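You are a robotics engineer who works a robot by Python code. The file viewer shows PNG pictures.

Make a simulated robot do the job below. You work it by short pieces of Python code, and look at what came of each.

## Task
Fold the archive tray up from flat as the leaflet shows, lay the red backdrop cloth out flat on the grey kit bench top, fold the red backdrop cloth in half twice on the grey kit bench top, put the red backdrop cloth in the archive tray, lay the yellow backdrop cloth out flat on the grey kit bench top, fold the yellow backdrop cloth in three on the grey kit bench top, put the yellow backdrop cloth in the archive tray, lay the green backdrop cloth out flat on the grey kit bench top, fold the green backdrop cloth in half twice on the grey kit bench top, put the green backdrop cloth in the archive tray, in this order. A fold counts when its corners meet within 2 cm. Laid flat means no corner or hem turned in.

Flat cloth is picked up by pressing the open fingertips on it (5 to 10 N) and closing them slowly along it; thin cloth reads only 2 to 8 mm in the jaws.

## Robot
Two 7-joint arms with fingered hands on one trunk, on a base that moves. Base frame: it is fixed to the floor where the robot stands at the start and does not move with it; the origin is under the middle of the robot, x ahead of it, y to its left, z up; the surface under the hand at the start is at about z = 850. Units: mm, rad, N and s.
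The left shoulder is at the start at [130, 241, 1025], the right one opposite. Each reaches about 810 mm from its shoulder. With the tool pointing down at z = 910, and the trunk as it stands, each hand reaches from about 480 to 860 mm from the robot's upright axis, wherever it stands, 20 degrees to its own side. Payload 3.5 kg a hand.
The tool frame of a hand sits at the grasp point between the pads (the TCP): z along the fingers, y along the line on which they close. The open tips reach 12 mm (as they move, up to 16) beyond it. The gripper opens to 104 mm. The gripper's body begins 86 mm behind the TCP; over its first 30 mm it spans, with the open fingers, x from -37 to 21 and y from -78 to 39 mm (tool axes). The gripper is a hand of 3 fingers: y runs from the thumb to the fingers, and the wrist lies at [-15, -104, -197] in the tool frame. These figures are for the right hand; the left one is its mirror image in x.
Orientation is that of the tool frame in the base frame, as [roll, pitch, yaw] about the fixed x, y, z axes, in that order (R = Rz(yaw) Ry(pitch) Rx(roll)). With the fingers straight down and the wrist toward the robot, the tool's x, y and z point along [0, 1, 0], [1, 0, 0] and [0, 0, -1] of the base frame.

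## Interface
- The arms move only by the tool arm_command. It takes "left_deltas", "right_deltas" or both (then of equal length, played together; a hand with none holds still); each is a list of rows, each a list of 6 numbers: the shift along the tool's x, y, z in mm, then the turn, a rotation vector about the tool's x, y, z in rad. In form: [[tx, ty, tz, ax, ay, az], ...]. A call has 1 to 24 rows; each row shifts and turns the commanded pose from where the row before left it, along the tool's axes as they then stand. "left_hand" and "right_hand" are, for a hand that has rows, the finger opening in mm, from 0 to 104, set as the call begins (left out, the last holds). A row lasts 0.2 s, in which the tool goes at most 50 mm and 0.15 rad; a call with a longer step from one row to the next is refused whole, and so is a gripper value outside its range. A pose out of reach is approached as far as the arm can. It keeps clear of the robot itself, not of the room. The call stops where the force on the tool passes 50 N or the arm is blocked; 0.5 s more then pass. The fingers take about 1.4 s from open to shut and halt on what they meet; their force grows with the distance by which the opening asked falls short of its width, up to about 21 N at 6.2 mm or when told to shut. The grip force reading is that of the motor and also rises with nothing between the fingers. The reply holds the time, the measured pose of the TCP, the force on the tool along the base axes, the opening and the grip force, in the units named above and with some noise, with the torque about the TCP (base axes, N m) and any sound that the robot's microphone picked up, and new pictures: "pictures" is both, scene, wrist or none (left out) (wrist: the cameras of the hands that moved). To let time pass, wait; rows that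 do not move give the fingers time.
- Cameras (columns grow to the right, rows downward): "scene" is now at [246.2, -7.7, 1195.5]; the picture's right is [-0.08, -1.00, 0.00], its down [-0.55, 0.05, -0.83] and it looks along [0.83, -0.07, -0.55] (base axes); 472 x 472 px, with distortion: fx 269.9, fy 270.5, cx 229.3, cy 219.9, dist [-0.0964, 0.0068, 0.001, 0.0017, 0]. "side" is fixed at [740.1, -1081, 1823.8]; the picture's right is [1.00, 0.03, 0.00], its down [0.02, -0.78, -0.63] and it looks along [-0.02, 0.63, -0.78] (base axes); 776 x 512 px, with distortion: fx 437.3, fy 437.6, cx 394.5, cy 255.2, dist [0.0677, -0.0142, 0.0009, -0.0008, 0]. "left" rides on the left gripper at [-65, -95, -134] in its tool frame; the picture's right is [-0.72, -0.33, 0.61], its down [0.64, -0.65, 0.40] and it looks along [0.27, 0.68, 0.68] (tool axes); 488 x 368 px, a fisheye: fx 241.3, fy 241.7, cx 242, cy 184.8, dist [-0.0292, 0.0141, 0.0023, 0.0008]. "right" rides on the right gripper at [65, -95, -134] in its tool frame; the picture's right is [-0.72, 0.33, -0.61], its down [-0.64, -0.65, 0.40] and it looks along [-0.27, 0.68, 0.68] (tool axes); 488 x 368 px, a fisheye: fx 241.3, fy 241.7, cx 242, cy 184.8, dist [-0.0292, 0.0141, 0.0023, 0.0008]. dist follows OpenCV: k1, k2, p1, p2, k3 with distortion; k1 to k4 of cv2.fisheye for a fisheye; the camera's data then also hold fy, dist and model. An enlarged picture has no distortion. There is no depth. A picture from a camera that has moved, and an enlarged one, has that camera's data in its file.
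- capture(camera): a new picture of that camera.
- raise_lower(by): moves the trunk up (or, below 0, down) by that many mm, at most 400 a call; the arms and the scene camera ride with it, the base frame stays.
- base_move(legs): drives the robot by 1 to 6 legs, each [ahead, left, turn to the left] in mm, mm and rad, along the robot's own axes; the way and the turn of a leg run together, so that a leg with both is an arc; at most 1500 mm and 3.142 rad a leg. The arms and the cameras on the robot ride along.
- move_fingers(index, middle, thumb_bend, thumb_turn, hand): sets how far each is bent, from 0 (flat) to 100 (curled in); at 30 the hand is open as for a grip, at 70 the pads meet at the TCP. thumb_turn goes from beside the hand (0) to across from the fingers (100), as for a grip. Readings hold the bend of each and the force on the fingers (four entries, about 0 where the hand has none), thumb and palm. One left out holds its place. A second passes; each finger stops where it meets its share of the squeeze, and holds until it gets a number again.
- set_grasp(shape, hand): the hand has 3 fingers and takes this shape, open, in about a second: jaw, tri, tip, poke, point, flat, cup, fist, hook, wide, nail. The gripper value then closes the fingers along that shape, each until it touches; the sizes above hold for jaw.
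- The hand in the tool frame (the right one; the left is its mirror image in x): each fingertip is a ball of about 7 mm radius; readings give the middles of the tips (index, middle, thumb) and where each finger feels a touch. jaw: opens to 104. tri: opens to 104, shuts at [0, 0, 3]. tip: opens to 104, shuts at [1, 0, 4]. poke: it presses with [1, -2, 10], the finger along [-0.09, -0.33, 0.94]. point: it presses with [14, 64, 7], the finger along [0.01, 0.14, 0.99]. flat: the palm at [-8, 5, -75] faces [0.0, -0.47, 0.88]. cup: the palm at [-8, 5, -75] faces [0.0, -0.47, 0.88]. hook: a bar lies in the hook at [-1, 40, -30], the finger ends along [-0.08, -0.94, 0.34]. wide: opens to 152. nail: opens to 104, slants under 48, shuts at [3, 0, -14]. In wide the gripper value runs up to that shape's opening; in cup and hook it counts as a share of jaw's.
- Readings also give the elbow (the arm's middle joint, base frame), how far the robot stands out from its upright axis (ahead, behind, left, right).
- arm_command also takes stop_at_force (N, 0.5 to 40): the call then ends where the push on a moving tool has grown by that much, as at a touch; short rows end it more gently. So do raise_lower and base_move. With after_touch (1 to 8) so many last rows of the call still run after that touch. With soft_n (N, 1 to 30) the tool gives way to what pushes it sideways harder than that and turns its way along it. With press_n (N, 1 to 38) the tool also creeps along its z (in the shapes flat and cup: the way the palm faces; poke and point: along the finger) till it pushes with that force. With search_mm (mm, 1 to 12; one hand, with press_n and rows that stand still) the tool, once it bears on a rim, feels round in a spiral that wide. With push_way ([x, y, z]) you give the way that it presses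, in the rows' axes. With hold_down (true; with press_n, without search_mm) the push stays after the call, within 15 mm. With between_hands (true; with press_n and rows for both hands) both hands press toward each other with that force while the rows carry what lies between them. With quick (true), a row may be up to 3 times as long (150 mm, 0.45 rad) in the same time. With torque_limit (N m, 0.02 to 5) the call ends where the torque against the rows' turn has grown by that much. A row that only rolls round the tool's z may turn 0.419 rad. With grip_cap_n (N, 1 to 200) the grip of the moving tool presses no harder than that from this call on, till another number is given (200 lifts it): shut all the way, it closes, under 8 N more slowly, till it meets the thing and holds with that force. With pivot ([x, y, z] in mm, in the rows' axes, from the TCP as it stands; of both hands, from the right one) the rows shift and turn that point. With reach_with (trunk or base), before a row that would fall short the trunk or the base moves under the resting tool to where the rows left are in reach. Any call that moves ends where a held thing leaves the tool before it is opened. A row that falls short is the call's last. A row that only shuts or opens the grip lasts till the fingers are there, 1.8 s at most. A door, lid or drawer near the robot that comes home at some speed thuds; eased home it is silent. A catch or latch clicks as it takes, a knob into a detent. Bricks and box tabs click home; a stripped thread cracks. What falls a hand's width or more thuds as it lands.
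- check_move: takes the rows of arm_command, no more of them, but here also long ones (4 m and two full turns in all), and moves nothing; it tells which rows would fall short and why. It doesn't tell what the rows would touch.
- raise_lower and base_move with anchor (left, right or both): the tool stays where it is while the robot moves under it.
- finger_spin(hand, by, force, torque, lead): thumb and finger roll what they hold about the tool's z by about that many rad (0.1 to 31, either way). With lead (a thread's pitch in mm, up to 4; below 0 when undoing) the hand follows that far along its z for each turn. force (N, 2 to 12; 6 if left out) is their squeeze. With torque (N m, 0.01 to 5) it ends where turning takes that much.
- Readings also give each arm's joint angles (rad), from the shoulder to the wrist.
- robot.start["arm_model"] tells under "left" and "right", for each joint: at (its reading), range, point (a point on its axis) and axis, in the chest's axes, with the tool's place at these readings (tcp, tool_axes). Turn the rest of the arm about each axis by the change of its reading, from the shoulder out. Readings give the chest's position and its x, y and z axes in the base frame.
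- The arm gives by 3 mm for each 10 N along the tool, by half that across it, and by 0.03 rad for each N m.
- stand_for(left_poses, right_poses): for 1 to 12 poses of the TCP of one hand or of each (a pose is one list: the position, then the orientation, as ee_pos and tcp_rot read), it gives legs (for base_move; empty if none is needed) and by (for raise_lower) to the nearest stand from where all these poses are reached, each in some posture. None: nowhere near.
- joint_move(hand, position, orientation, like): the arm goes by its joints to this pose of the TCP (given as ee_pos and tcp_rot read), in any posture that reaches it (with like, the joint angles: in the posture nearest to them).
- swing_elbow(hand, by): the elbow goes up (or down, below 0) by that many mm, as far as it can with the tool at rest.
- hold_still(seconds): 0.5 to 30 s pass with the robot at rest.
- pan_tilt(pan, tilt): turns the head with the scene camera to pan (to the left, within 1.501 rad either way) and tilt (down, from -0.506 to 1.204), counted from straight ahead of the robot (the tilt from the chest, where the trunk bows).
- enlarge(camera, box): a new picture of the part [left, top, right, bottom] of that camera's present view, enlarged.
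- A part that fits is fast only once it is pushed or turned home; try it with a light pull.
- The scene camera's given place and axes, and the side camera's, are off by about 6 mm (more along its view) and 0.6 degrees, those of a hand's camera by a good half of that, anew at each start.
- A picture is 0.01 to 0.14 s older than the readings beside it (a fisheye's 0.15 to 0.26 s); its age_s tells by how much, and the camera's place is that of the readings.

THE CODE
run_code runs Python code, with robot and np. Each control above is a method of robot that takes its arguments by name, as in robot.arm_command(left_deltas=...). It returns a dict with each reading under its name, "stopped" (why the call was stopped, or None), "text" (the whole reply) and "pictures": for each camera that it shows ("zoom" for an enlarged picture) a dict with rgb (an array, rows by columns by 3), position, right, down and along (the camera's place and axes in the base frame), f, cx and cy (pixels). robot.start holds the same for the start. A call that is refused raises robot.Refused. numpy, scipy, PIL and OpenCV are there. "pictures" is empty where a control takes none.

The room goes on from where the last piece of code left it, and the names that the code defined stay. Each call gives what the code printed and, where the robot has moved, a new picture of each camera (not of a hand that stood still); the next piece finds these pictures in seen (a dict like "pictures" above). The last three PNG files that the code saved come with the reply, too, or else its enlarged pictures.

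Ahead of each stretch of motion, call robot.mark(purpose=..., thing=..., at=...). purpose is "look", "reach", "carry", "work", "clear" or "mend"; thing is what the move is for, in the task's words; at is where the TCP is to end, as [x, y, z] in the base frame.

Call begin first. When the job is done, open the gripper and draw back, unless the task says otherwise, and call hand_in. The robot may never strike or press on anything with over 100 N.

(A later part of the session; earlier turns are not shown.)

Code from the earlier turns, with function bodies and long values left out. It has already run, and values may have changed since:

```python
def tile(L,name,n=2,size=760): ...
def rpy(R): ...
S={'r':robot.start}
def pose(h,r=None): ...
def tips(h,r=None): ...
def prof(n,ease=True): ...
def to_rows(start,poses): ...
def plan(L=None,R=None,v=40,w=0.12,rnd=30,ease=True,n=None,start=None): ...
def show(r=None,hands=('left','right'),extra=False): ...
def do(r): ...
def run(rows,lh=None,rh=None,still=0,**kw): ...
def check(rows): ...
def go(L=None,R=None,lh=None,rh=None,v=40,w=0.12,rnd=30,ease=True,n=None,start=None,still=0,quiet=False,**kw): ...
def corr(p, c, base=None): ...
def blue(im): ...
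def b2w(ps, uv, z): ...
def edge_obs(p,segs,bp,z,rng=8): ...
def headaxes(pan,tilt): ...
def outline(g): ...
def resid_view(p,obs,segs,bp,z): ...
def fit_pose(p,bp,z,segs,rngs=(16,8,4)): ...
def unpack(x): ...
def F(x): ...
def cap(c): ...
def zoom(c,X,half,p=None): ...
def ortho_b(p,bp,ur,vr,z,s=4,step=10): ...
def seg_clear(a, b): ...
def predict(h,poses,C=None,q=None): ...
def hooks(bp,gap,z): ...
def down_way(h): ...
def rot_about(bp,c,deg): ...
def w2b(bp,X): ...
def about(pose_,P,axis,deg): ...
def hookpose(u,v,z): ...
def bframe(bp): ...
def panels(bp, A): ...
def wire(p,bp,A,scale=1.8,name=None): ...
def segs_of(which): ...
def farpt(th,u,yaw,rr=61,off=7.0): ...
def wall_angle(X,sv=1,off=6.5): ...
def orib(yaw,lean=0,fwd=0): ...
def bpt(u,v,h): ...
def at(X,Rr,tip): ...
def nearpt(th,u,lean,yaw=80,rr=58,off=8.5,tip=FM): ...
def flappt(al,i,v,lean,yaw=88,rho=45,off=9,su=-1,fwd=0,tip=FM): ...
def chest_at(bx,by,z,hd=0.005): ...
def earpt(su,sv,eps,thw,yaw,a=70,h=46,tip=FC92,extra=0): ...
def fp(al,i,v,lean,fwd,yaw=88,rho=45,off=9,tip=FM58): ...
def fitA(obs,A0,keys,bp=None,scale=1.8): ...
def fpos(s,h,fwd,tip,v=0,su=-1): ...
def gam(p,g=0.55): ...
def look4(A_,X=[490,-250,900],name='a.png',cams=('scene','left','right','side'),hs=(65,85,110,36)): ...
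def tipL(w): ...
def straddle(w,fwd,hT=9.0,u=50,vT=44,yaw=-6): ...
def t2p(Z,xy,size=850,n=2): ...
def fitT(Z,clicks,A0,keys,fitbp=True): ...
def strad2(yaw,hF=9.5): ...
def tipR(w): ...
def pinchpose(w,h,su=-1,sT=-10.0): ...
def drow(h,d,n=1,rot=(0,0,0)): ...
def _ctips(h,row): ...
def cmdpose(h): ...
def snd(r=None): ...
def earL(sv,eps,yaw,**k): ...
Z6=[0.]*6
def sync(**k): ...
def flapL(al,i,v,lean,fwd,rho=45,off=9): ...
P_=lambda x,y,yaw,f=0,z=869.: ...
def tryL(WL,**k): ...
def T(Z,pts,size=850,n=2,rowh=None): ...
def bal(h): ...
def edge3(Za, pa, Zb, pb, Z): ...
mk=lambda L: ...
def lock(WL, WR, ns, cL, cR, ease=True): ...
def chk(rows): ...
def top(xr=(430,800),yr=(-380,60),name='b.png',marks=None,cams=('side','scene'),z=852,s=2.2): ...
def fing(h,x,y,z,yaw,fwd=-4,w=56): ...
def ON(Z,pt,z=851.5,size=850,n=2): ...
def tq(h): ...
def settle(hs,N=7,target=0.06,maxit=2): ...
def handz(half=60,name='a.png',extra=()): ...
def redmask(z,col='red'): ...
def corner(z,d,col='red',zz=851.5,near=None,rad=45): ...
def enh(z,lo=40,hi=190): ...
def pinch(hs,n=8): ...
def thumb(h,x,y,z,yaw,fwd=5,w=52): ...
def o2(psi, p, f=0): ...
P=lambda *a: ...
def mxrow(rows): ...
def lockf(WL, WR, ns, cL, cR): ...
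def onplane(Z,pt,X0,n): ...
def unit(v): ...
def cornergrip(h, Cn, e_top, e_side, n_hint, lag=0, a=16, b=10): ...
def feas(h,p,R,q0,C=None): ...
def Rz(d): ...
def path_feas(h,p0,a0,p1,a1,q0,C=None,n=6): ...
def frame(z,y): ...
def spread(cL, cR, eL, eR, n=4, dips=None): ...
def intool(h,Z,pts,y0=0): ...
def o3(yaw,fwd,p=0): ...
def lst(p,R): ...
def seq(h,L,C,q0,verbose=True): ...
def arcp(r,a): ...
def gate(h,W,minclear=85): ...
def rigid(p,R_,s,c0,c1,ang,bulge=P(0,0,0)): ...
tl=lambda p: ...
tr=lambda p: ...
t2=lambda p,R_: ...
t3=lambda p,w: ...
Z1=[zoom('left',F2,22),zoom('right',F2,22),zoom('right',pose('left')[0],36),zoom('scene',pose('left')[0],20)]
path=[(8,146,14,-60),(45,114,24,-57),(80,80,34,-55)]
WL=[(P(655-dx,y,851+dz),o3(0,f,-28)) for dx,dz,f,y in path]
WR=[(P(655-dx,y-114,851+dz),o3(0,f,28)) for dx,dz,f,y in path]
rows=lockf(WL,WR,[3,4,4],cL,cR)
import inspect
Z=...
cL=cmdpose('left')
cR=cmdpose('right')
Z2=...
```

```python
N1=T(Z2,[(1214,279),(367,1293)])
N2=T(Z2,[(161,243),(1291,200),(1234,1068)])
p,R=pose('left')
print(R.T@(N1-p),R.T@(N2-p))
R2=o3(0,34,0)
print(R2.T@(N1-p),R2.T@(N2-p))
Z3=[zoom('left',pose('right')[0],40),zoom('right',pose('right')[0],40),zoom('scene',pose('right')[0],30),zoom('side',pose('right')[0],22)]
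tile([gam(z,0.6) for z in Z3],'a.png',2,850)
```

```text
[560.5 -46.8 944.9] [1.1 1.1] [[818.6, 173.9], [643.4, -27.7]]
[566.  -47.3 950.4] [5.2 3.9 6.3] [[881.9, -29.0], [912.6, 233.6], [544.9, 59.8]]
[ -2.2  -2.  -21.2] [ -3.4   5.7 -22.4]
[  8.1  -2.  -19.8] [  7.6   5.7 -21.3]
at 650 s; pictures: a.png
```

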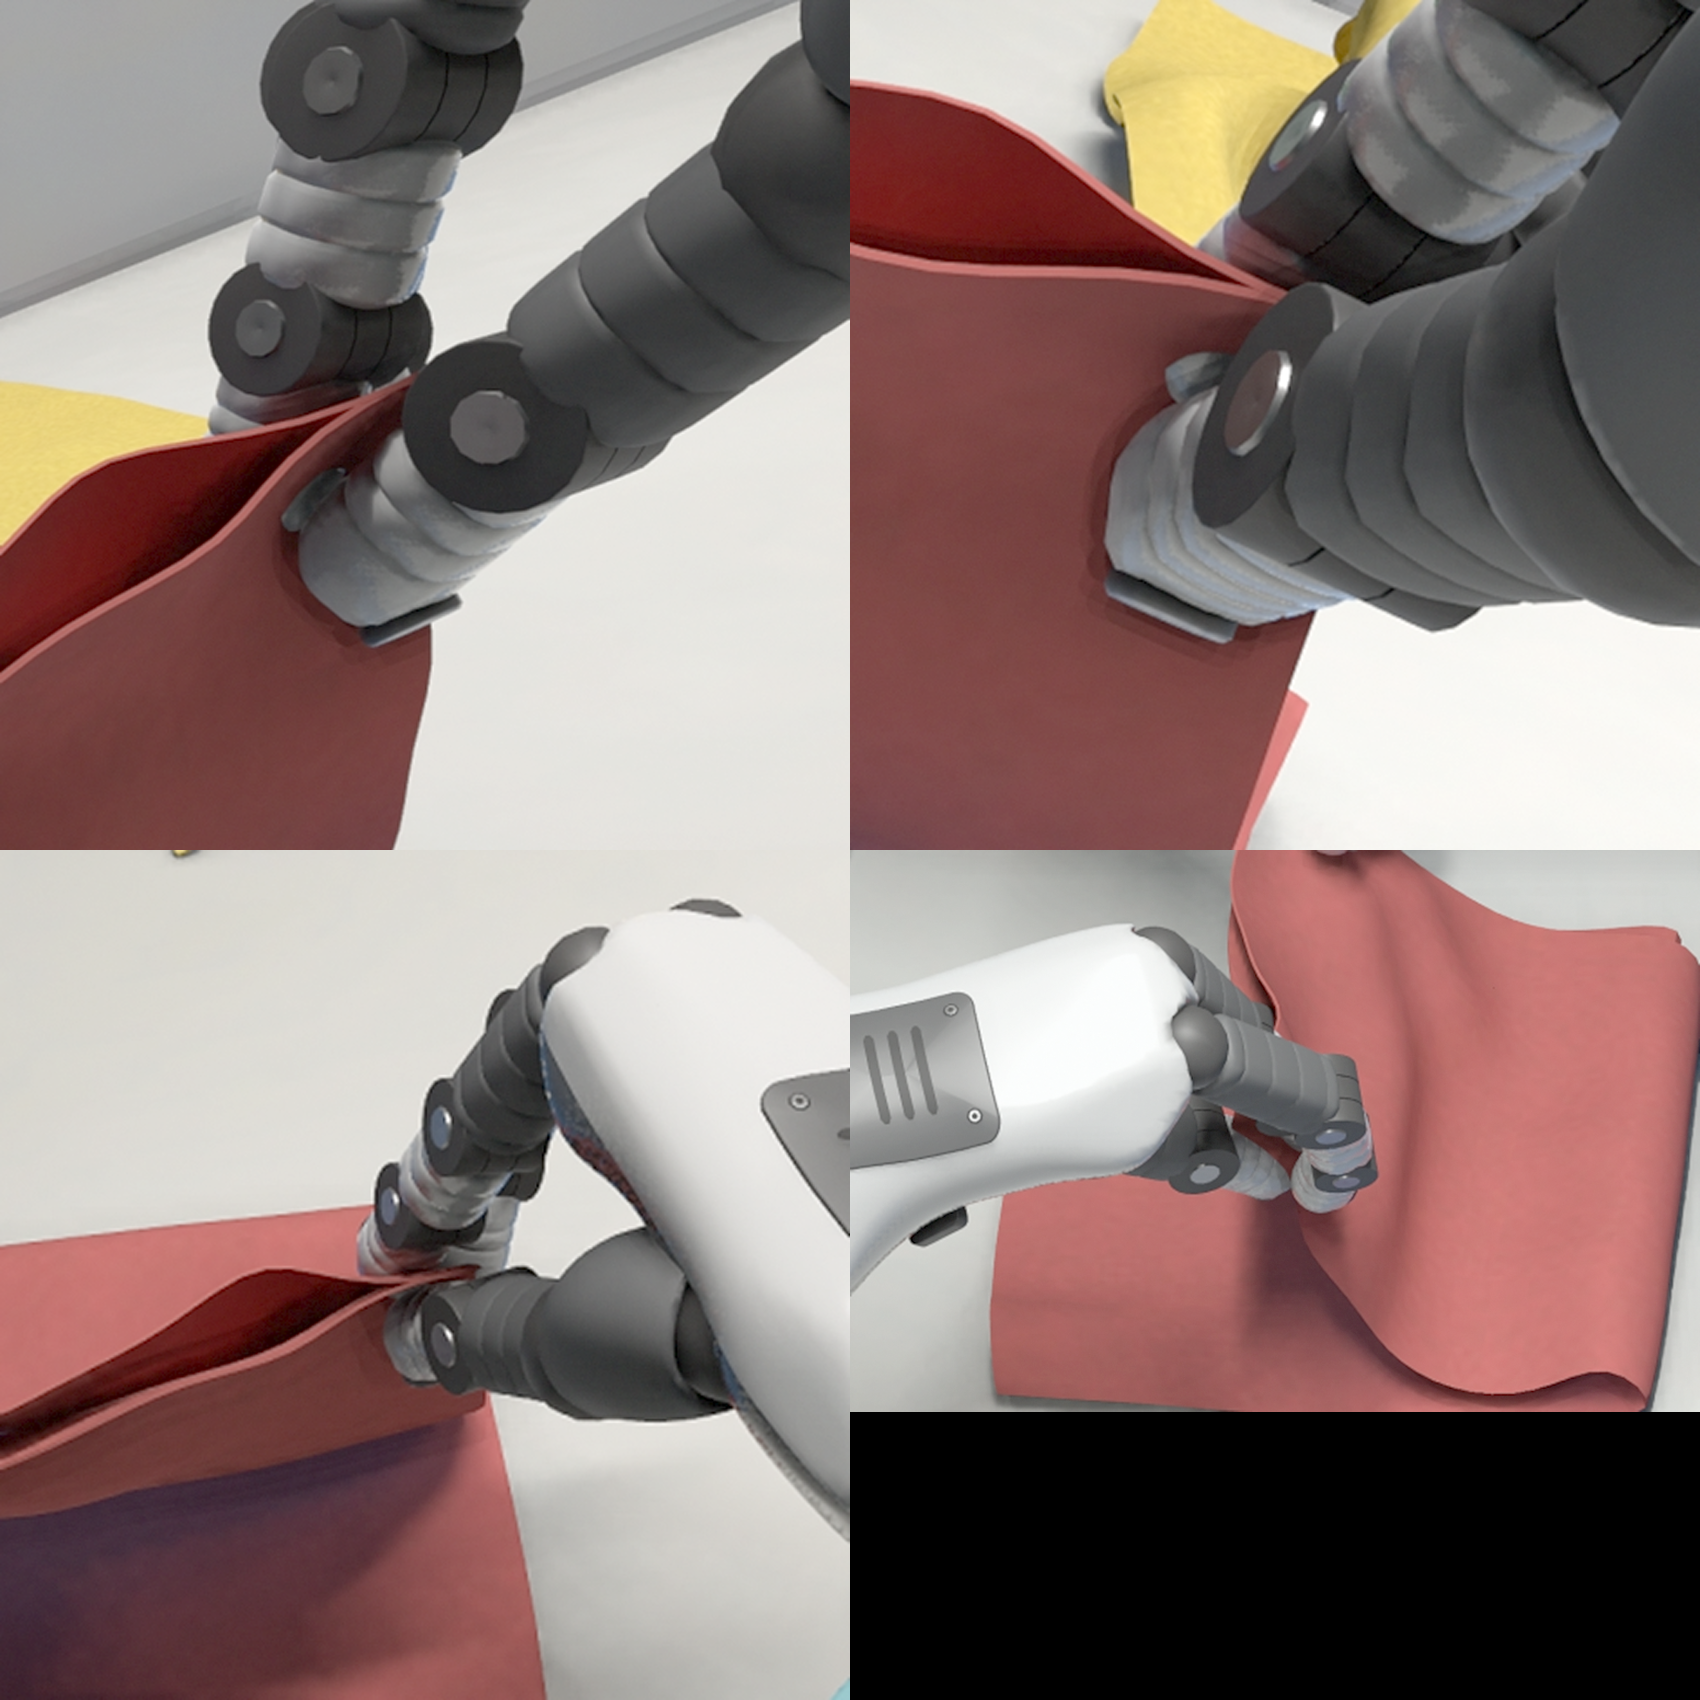

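```python
WL=[(P(546,-51,897),o3(0,42,-28)),(P(524,-48,871.5),o3(0,45.5,-28))]
WR=[(P(544,-165.5,897),o3(0,42,28)),(P(521,-162.5,871.5),o3(0,45.5,28))]
rows=lockf(WL,WR,[5,6],cL,cR)
ok=chk(rows) and gate('right',WR)
if ok:
    robot.mark(purpose='work',thing='red backdrop cloth',at=[524,-48,871])
    run(rows,stop_at_force=10)
    show(S['r'])
    Z=[zoom('side',P(570,-105,870),60),zoom('scene',P(540,-105,870),80),zoom('left',P(510,-100,855),130),zoom('right',P(510,-110,855),130)]
    tile([gam(z,0.8) for z in Z],'a.png',2,850)
```

```text
11 rows [(np.float64(10.3), np.float64(0.035)), (np.float64(10.6), np.float64(0.035))] every row is in reach
left fingertips at the last pose, as now bent (base frame): [[526.0, -57.0, 872.0], [533.0, -41.0, 866.0], [520.0, -49.0, 861.0]]
right fingertips at the last pose, as now bent (base frame): [[526.0, -158.0, 873.0], [531.0, -170.0, 867.0], [519.0, -161.0, 862.0]]
right [(0.0, 0.0, 0.84, 4.0, 239.0), (0.0, 0.0, 0.77, 2.0, 248.0)]
t 654.0 stopped: None base [-9.4, -117.3, 0.005]
  left [524.3 -46.8 870.8] z [ 0.6 -0.5 -0.6] y [ 0.7 -0.   0.7] F [-0.5, 1.0, 0.3] w 0.0 g 12.4 ff [0.1, 0.0, 0.0, 0.1, 0.0, 0.1]
  right [ 521.  -162.5  871.4] z [ 0.6  0.5 -0.6] y [0.7 0.  0.7] F [0.6, 1.5, 1.5] w 0.1 g 11.8 ff [0.0, 0.1, 0.0, 0.0, 0.0, 0.1]
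   left joints allow a turn about the tool's z of : [5.061, -0.524]
   right joints allow a turn about the tool's z of : [1.047, -0.175]
   stops so far : 1, the hardest at 67 N
at 654 s; pictures: scene, right, left, side, a.png
```

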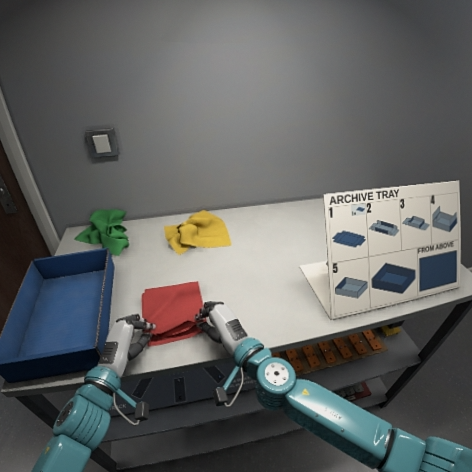

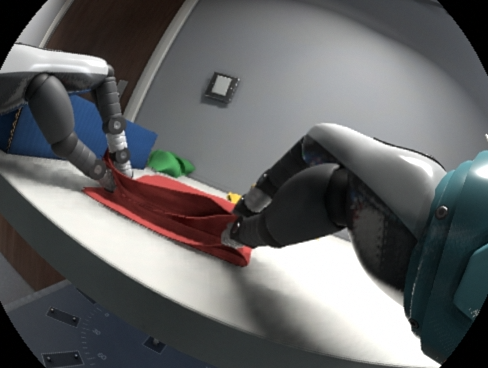

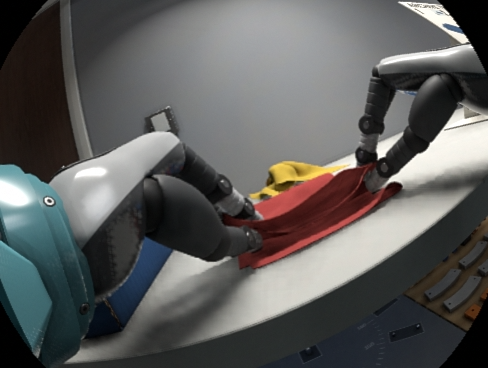

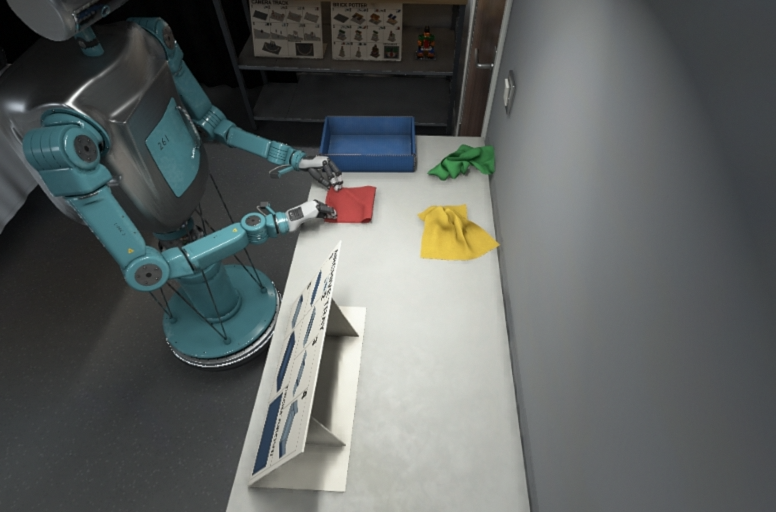

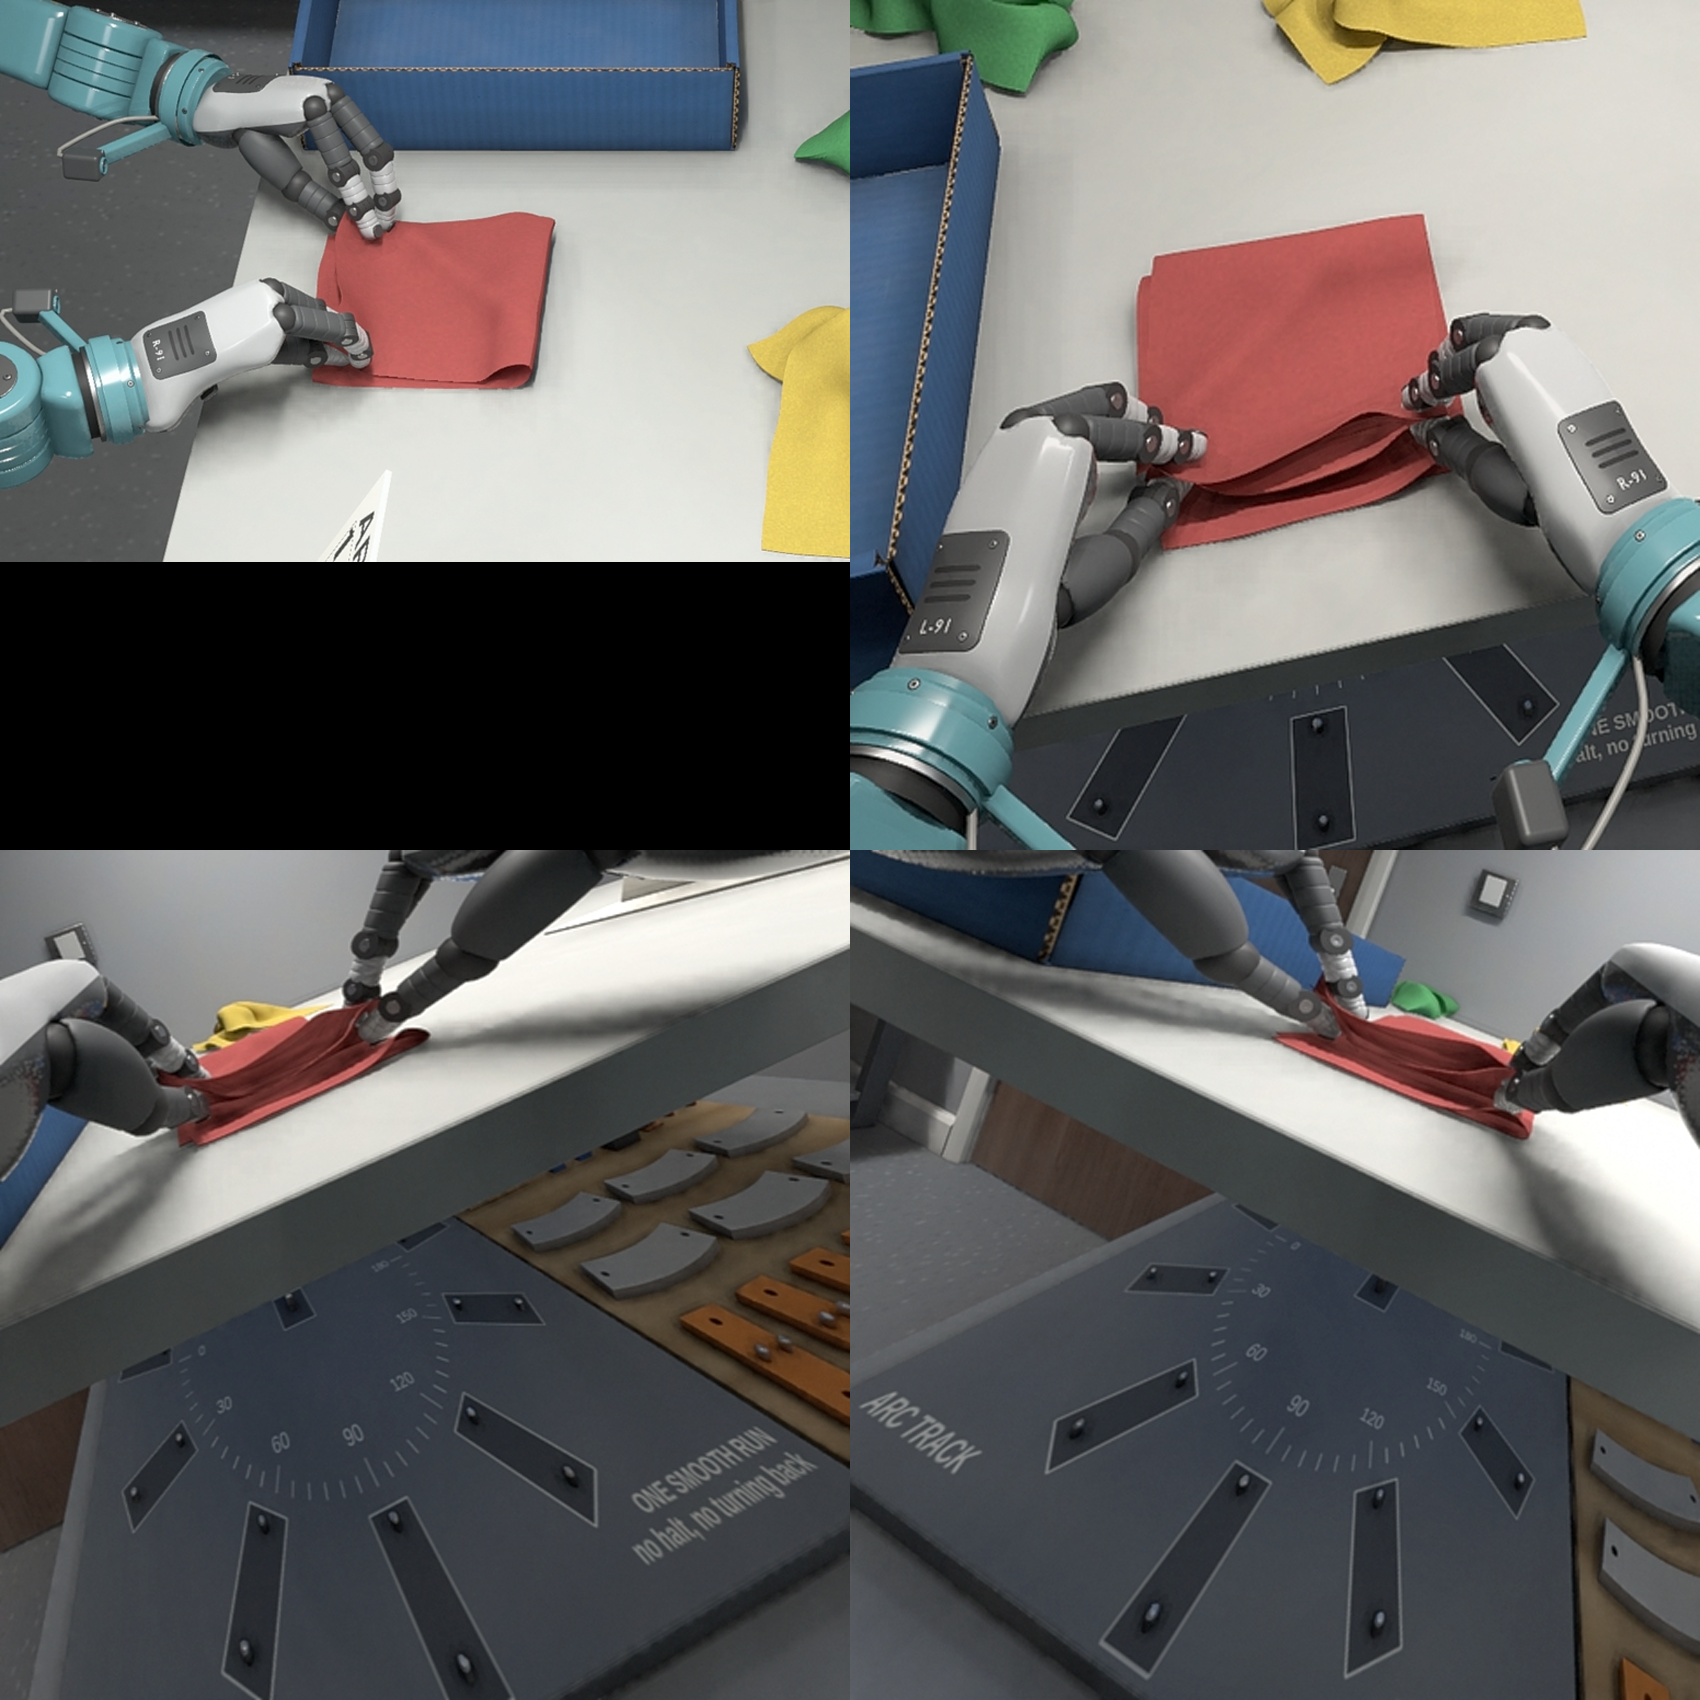

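```python
X=P(508,-40,865)
Z=[zoom('side',X,22),zoom('scene',X,30),zoom('left',X,45),zoom('right',X,40)]
tile([gam(z,0.65) for z in Z],'a.png',2,850)
ZZ=top((450,720),(-220,20),s=3)
```

```text
at 654 s; pictures: a.png, b.png
```

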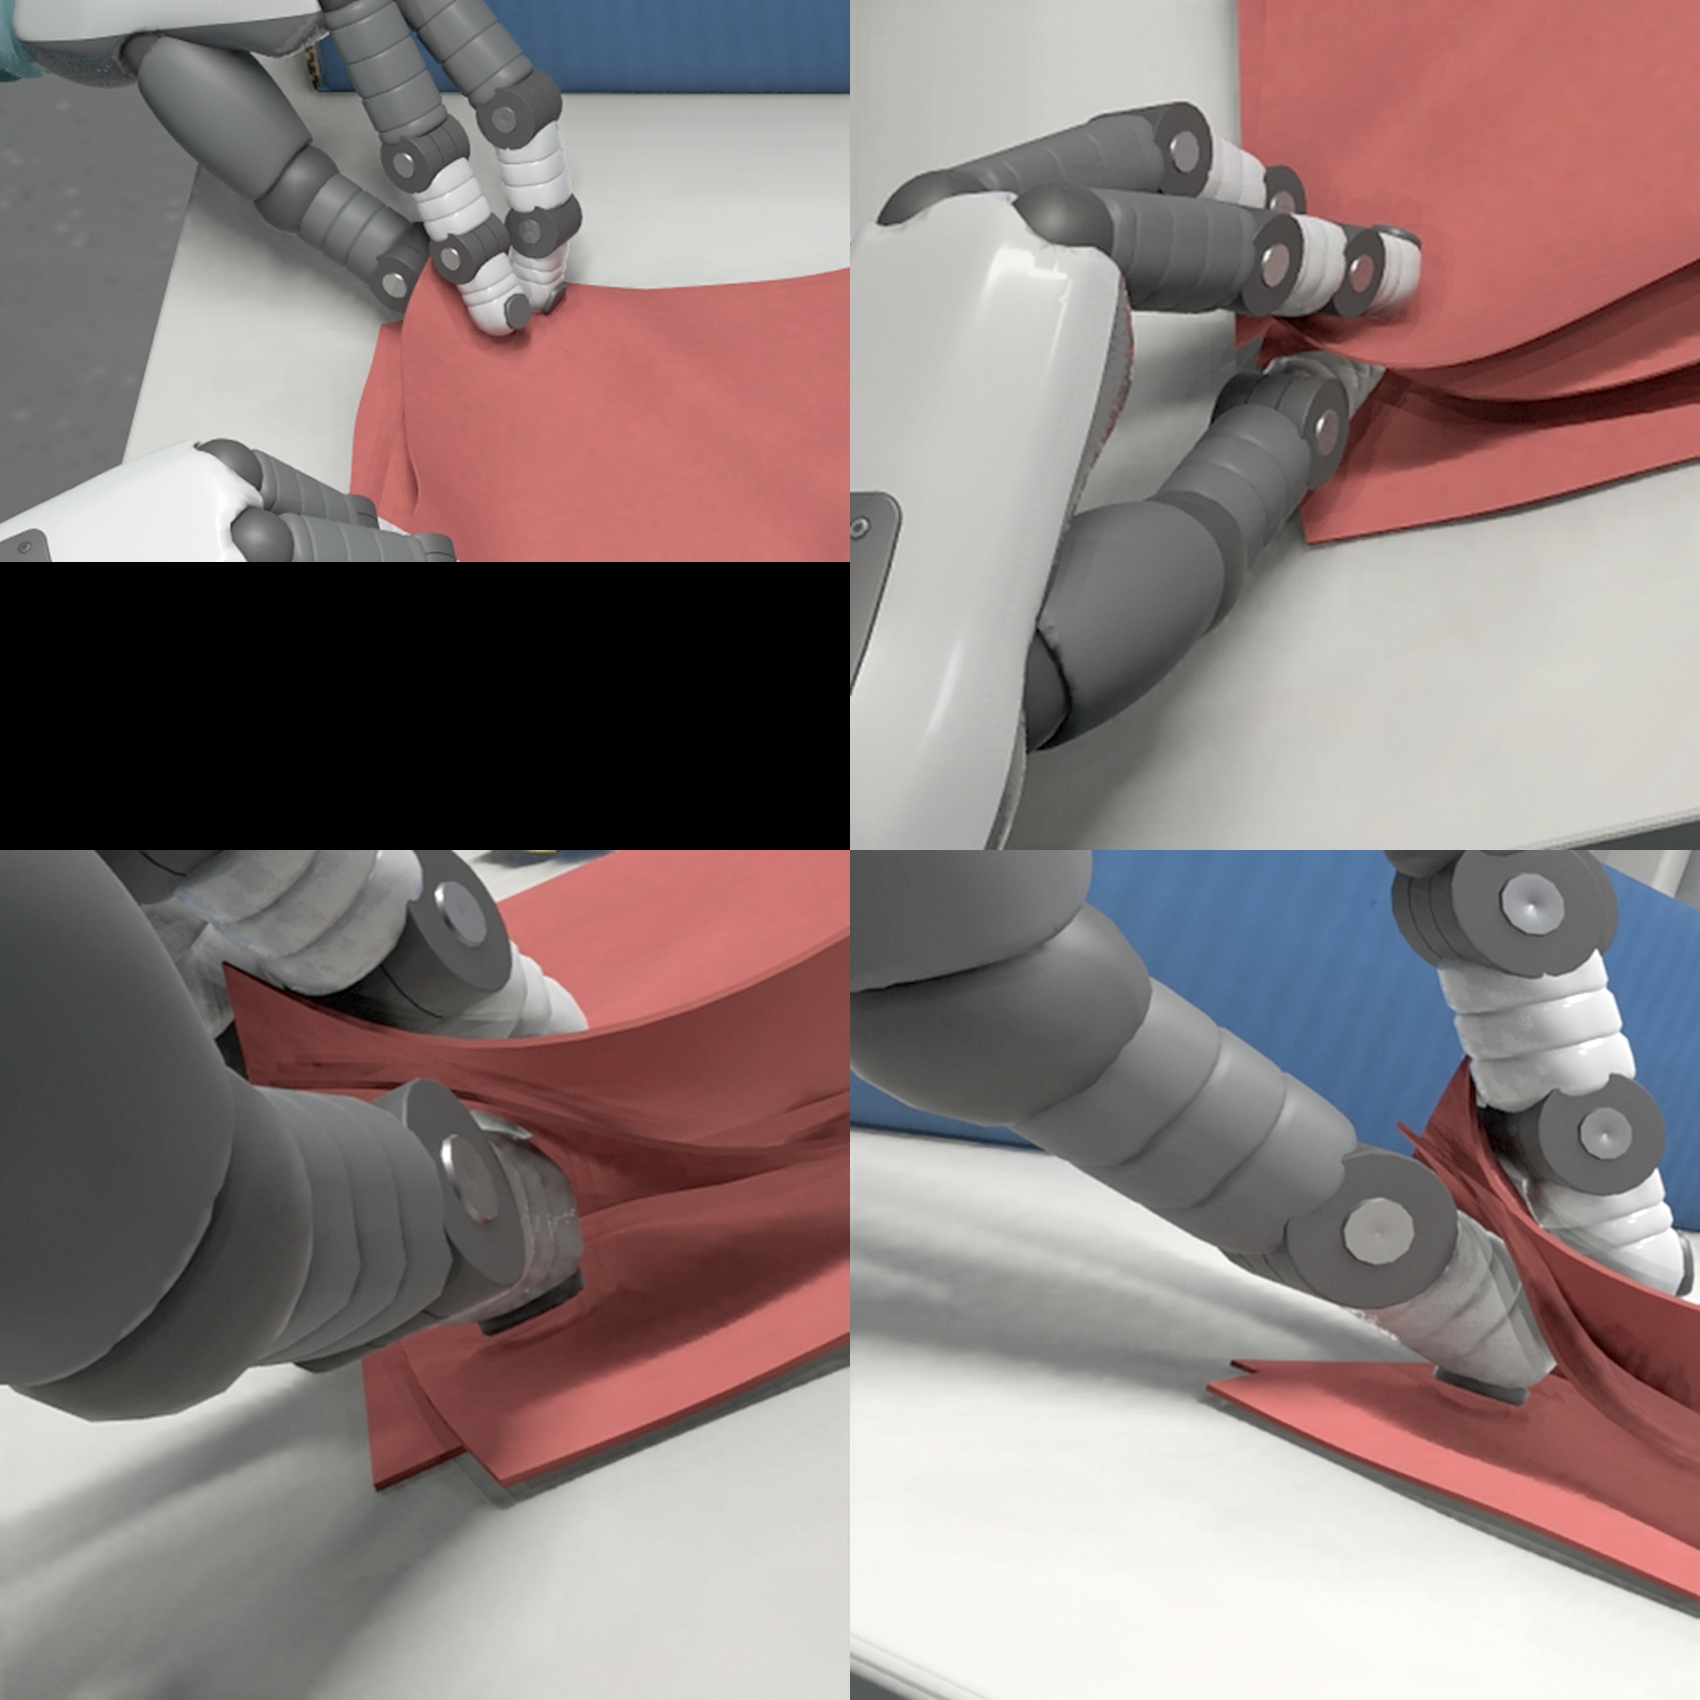

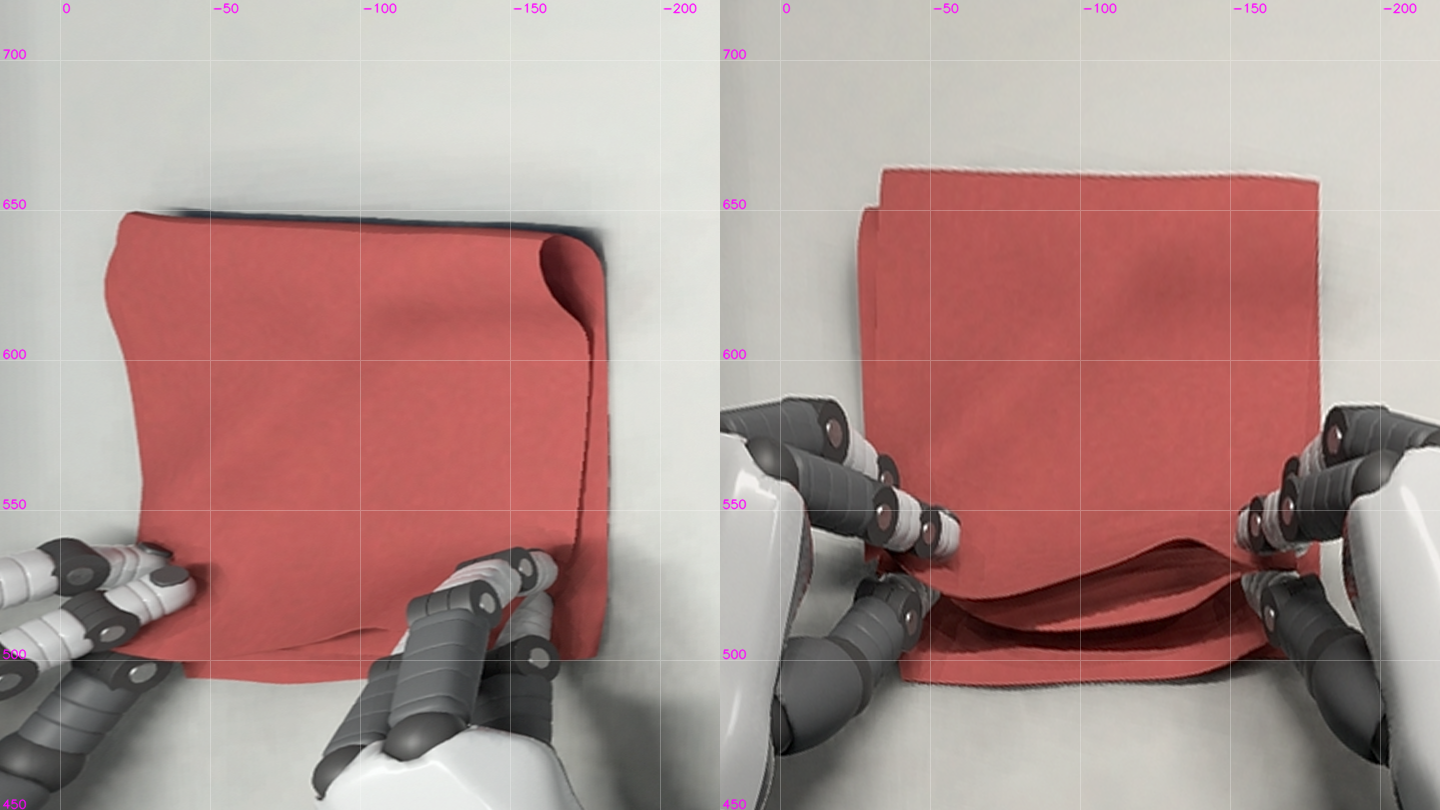

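```python
robot.mark(purpose='clear',thing='red backdrop cloth',at=[463,-48,890])
rr=[[0,4,-1,0,0,0],[0,3,0,0,0,0],Z6]
run({'left':rr,'right':rr},lh=15,rh=15)
cL=cmdpose('left');cR=cmdpose('right')
WL=[(cL[0]+P(-22,0,0),cL[1]),(cL[0]+P(-66,4,14),cL[1])]
WR=[(cR[0]+P(-22,0,0),cR[1]),(cR[0]+P(-66,-4,14),cR[1])]
rows=lockf(WL,WR,[3,4],cL,cR)
if chk(rows):
    run(rows)
show(S['r'])
X=P(508,-40,858)
Z=[zoom('side',P(570,-105,860),45),zoom('scene',P(560,-105,860),60),zoom('left',P(510,-100,855),110),zoom('right',P(510,-110,855),110)]
tile([gam(z,0.7) for z in Z],'a.png',2,850)
ZZ=top((450,720),(-220,20),s=3)
```

```text
7 rows [(np.float64(13.8), np.float64(0.0)), (np.float64(13.8), np.float64(0.0))] every row is in reach
left fingertips at the last pose, as now bent (base frame): [[474.0, -51.0, 901.0], [480.0, -36.0, 895.0], [454.0, -45.0, 877.0]]
right fingertips at the last pose, as now bent (base frame): [[470.0, -160.0, 901.0], [476.0, -175.0, 896.0], [450.0, -166.0, 878.0]]
t 657.1 stopped: None base [-9.4, -117.3, 0.005]
  left [464.6 -42.8 891.5] z [ 0.6 -0.5 -0.6] y [ 0.7 -0.   0.7] F [0.3, 0.6, 0.1] w 15.6 g 0.0 ff [0.0, 0.0, 0.0, 0.1, 0.0, 0.1]
  right [ 459.4 -168.   889.5] z [ 0.6  0.5 -0.6] y [0.7 0.  0.7] F [0.1, -0.8, -0.3] w 16.5 g 0.2 ff [0.0, 0.1, 0.0, 0.0, 0.1, 0.0]
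   left joints allow a turn about the tool's z of : [5.236, -0.524]
   right joints allow a turn about the tool's z of : [1.047, -5.236]
   stops so far : 1, the hardest at 67 N
at 657 s; pictures: scene, right, left, side, a.png, b.png
```

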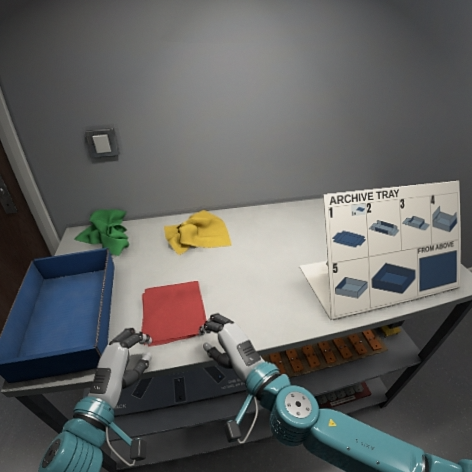

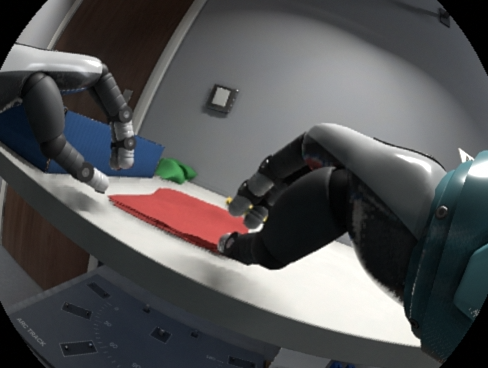

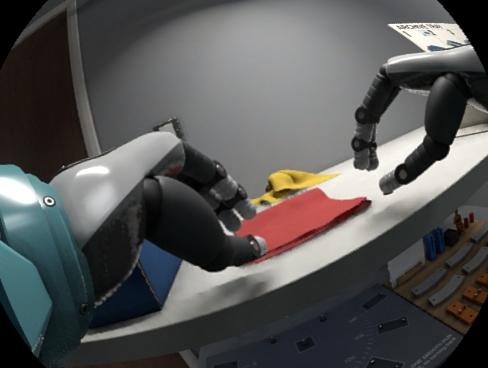

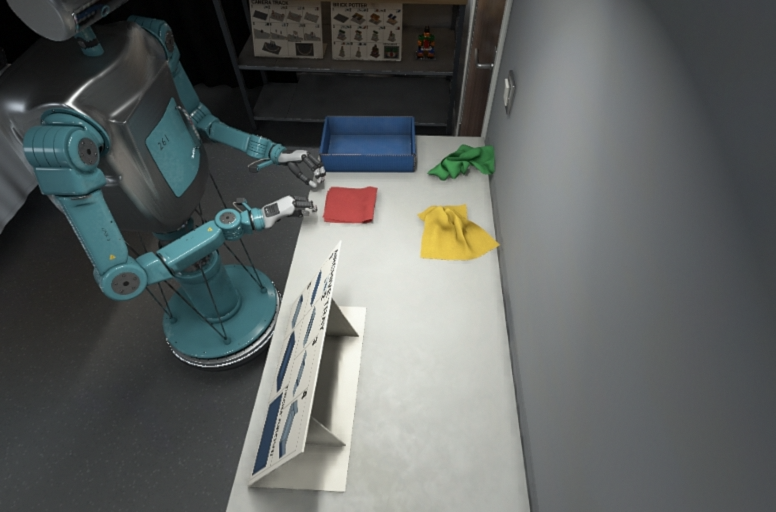

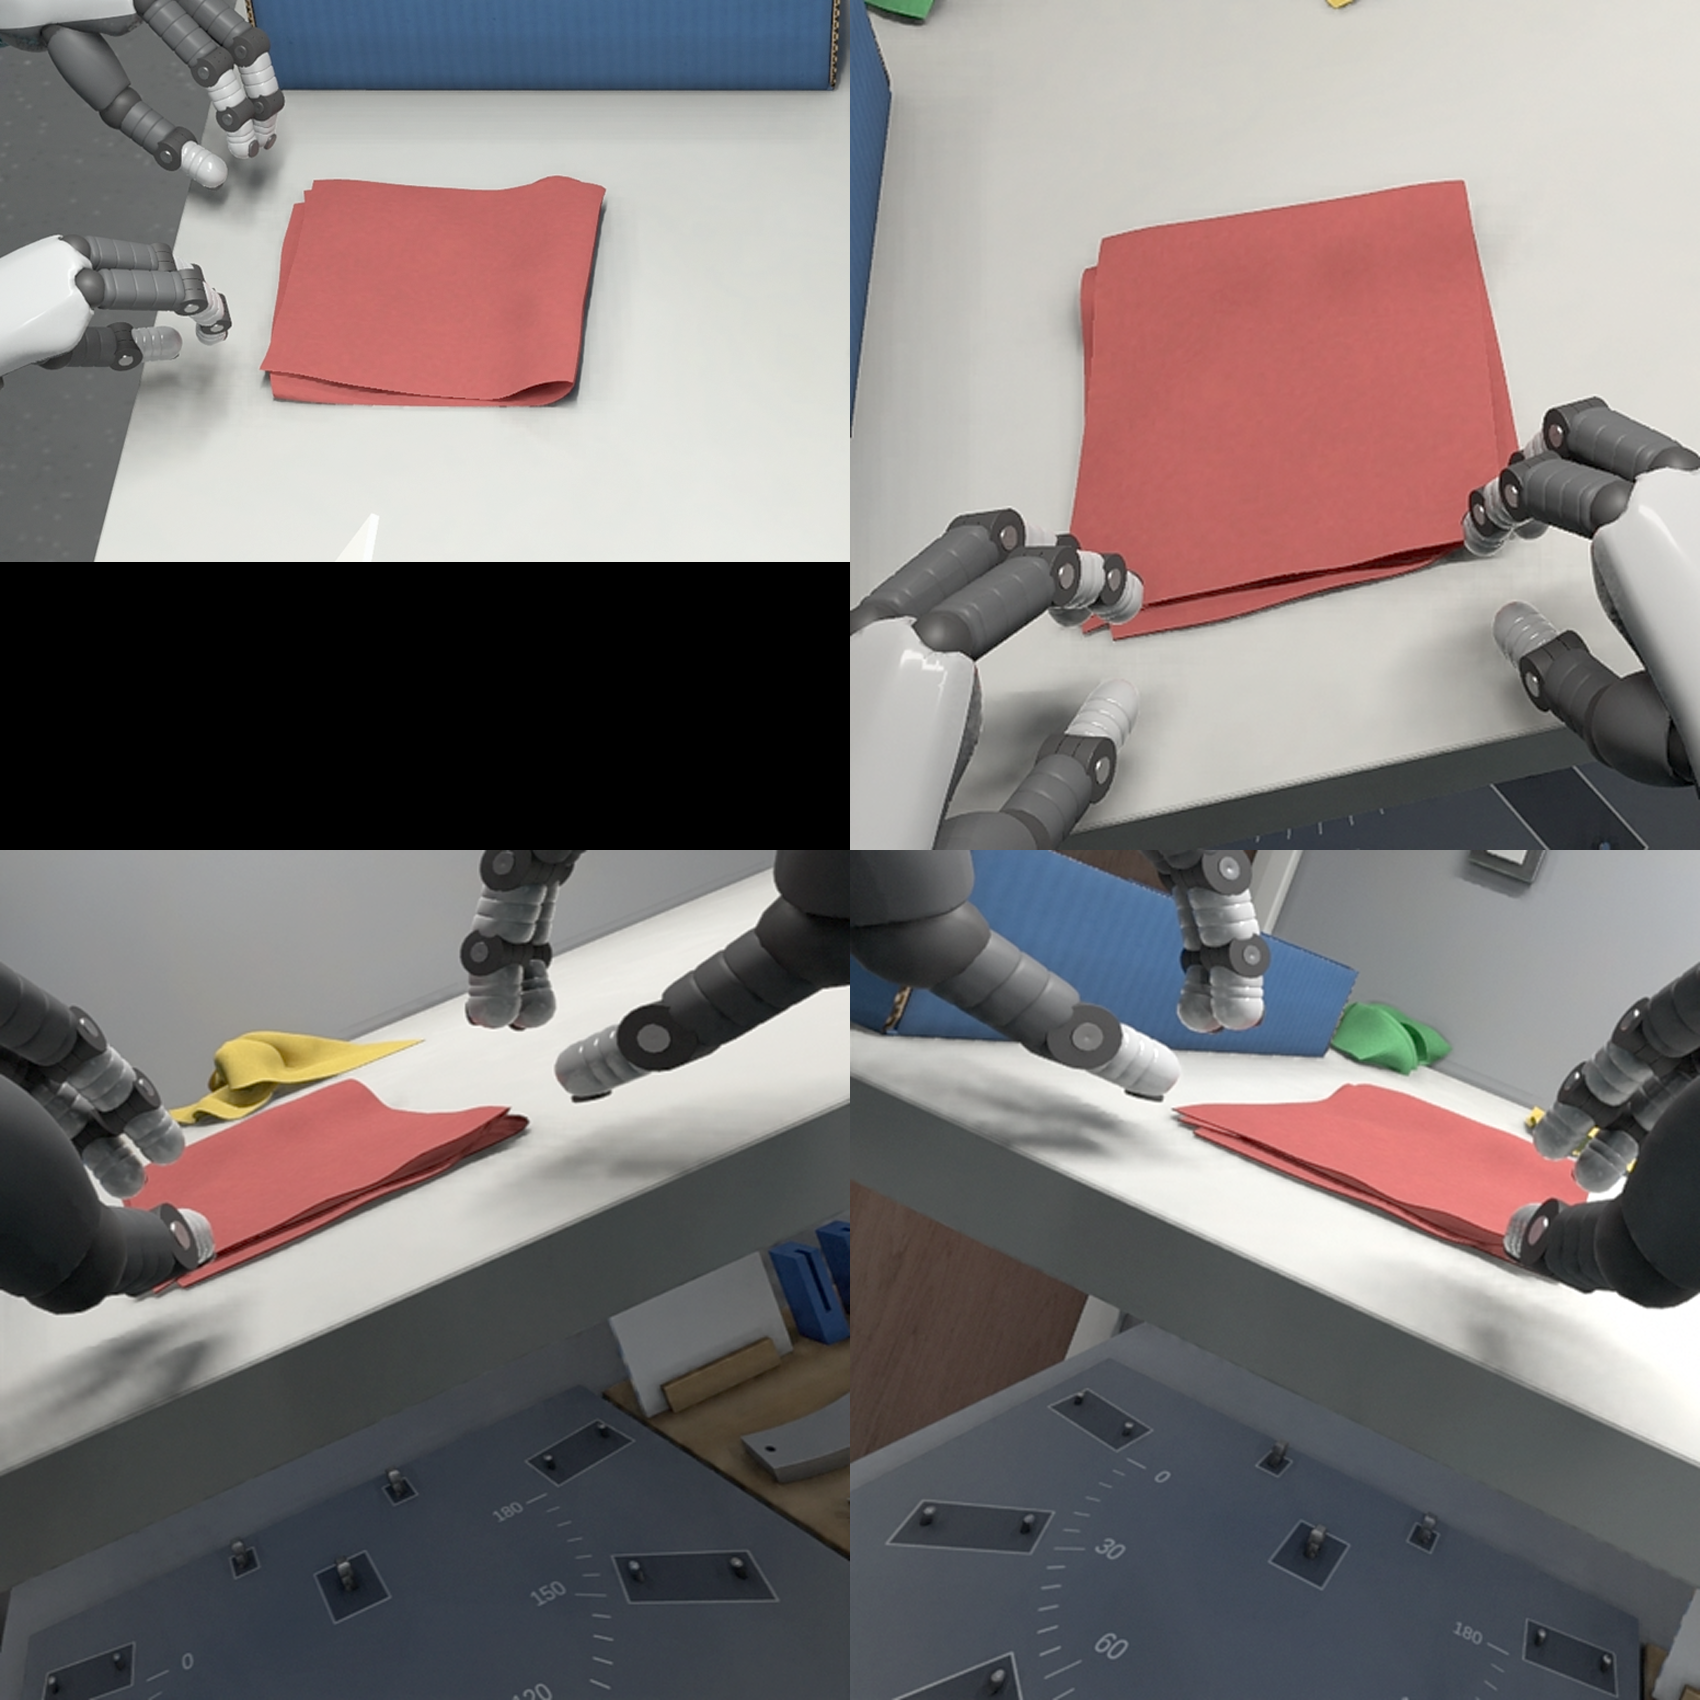

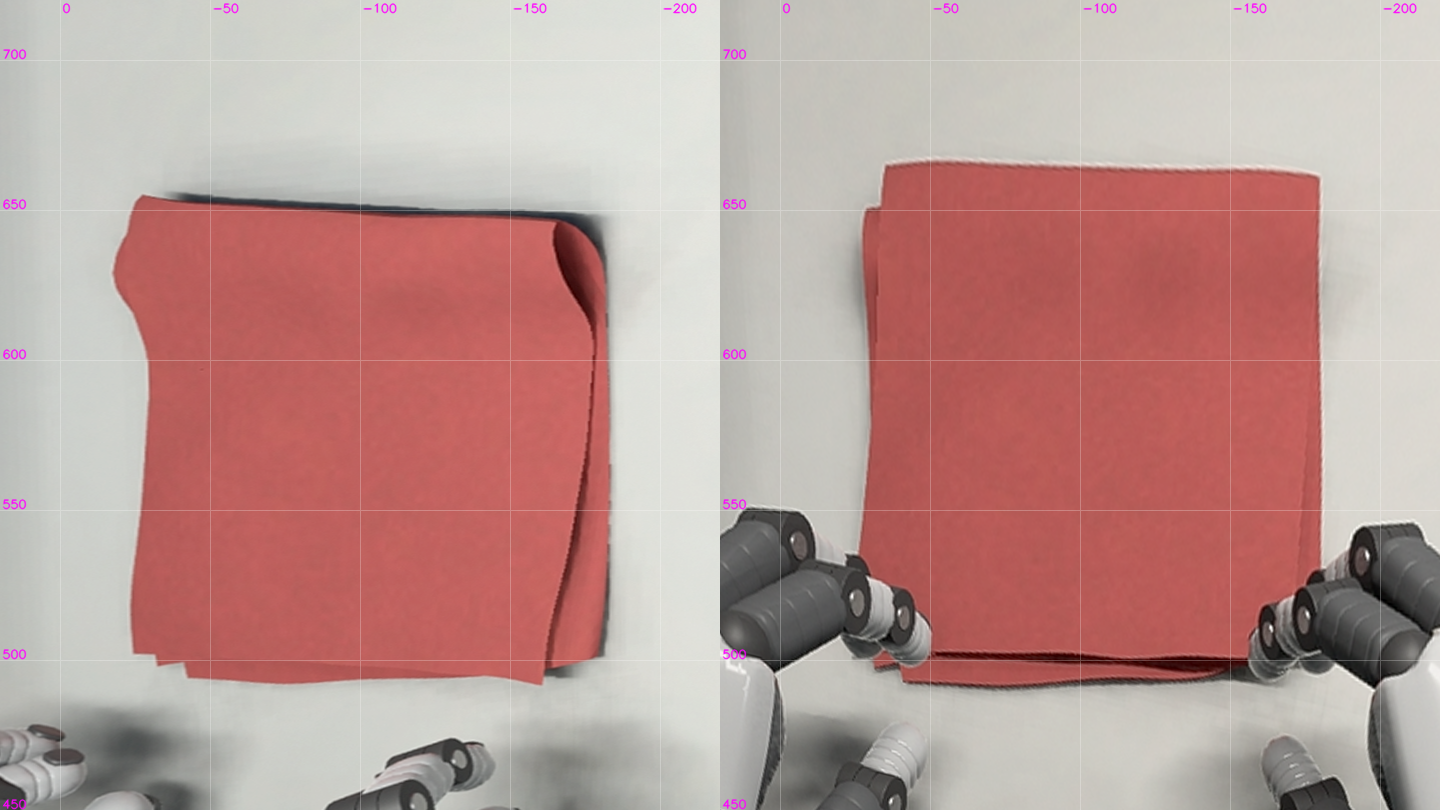

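```python
X=P(500,-35,855)
Za=[zoom('side',X,14),zoom('scene',X,18),zoom('left',X,25),zoom('right',X,25)]
tile([gam(z,0.65) for z in Za],'a.png',2,850)
X=P(498,-172,856)
Zb=[zoom('side',X,14),zoom('scene',X,18),zoom('left',X,25),zoom('right',X,25)]
tile([gam(z,0.65) for z in Zb],'b.png',2,850)
```

```text
at 657 s; pictures: a.png, b.png
```

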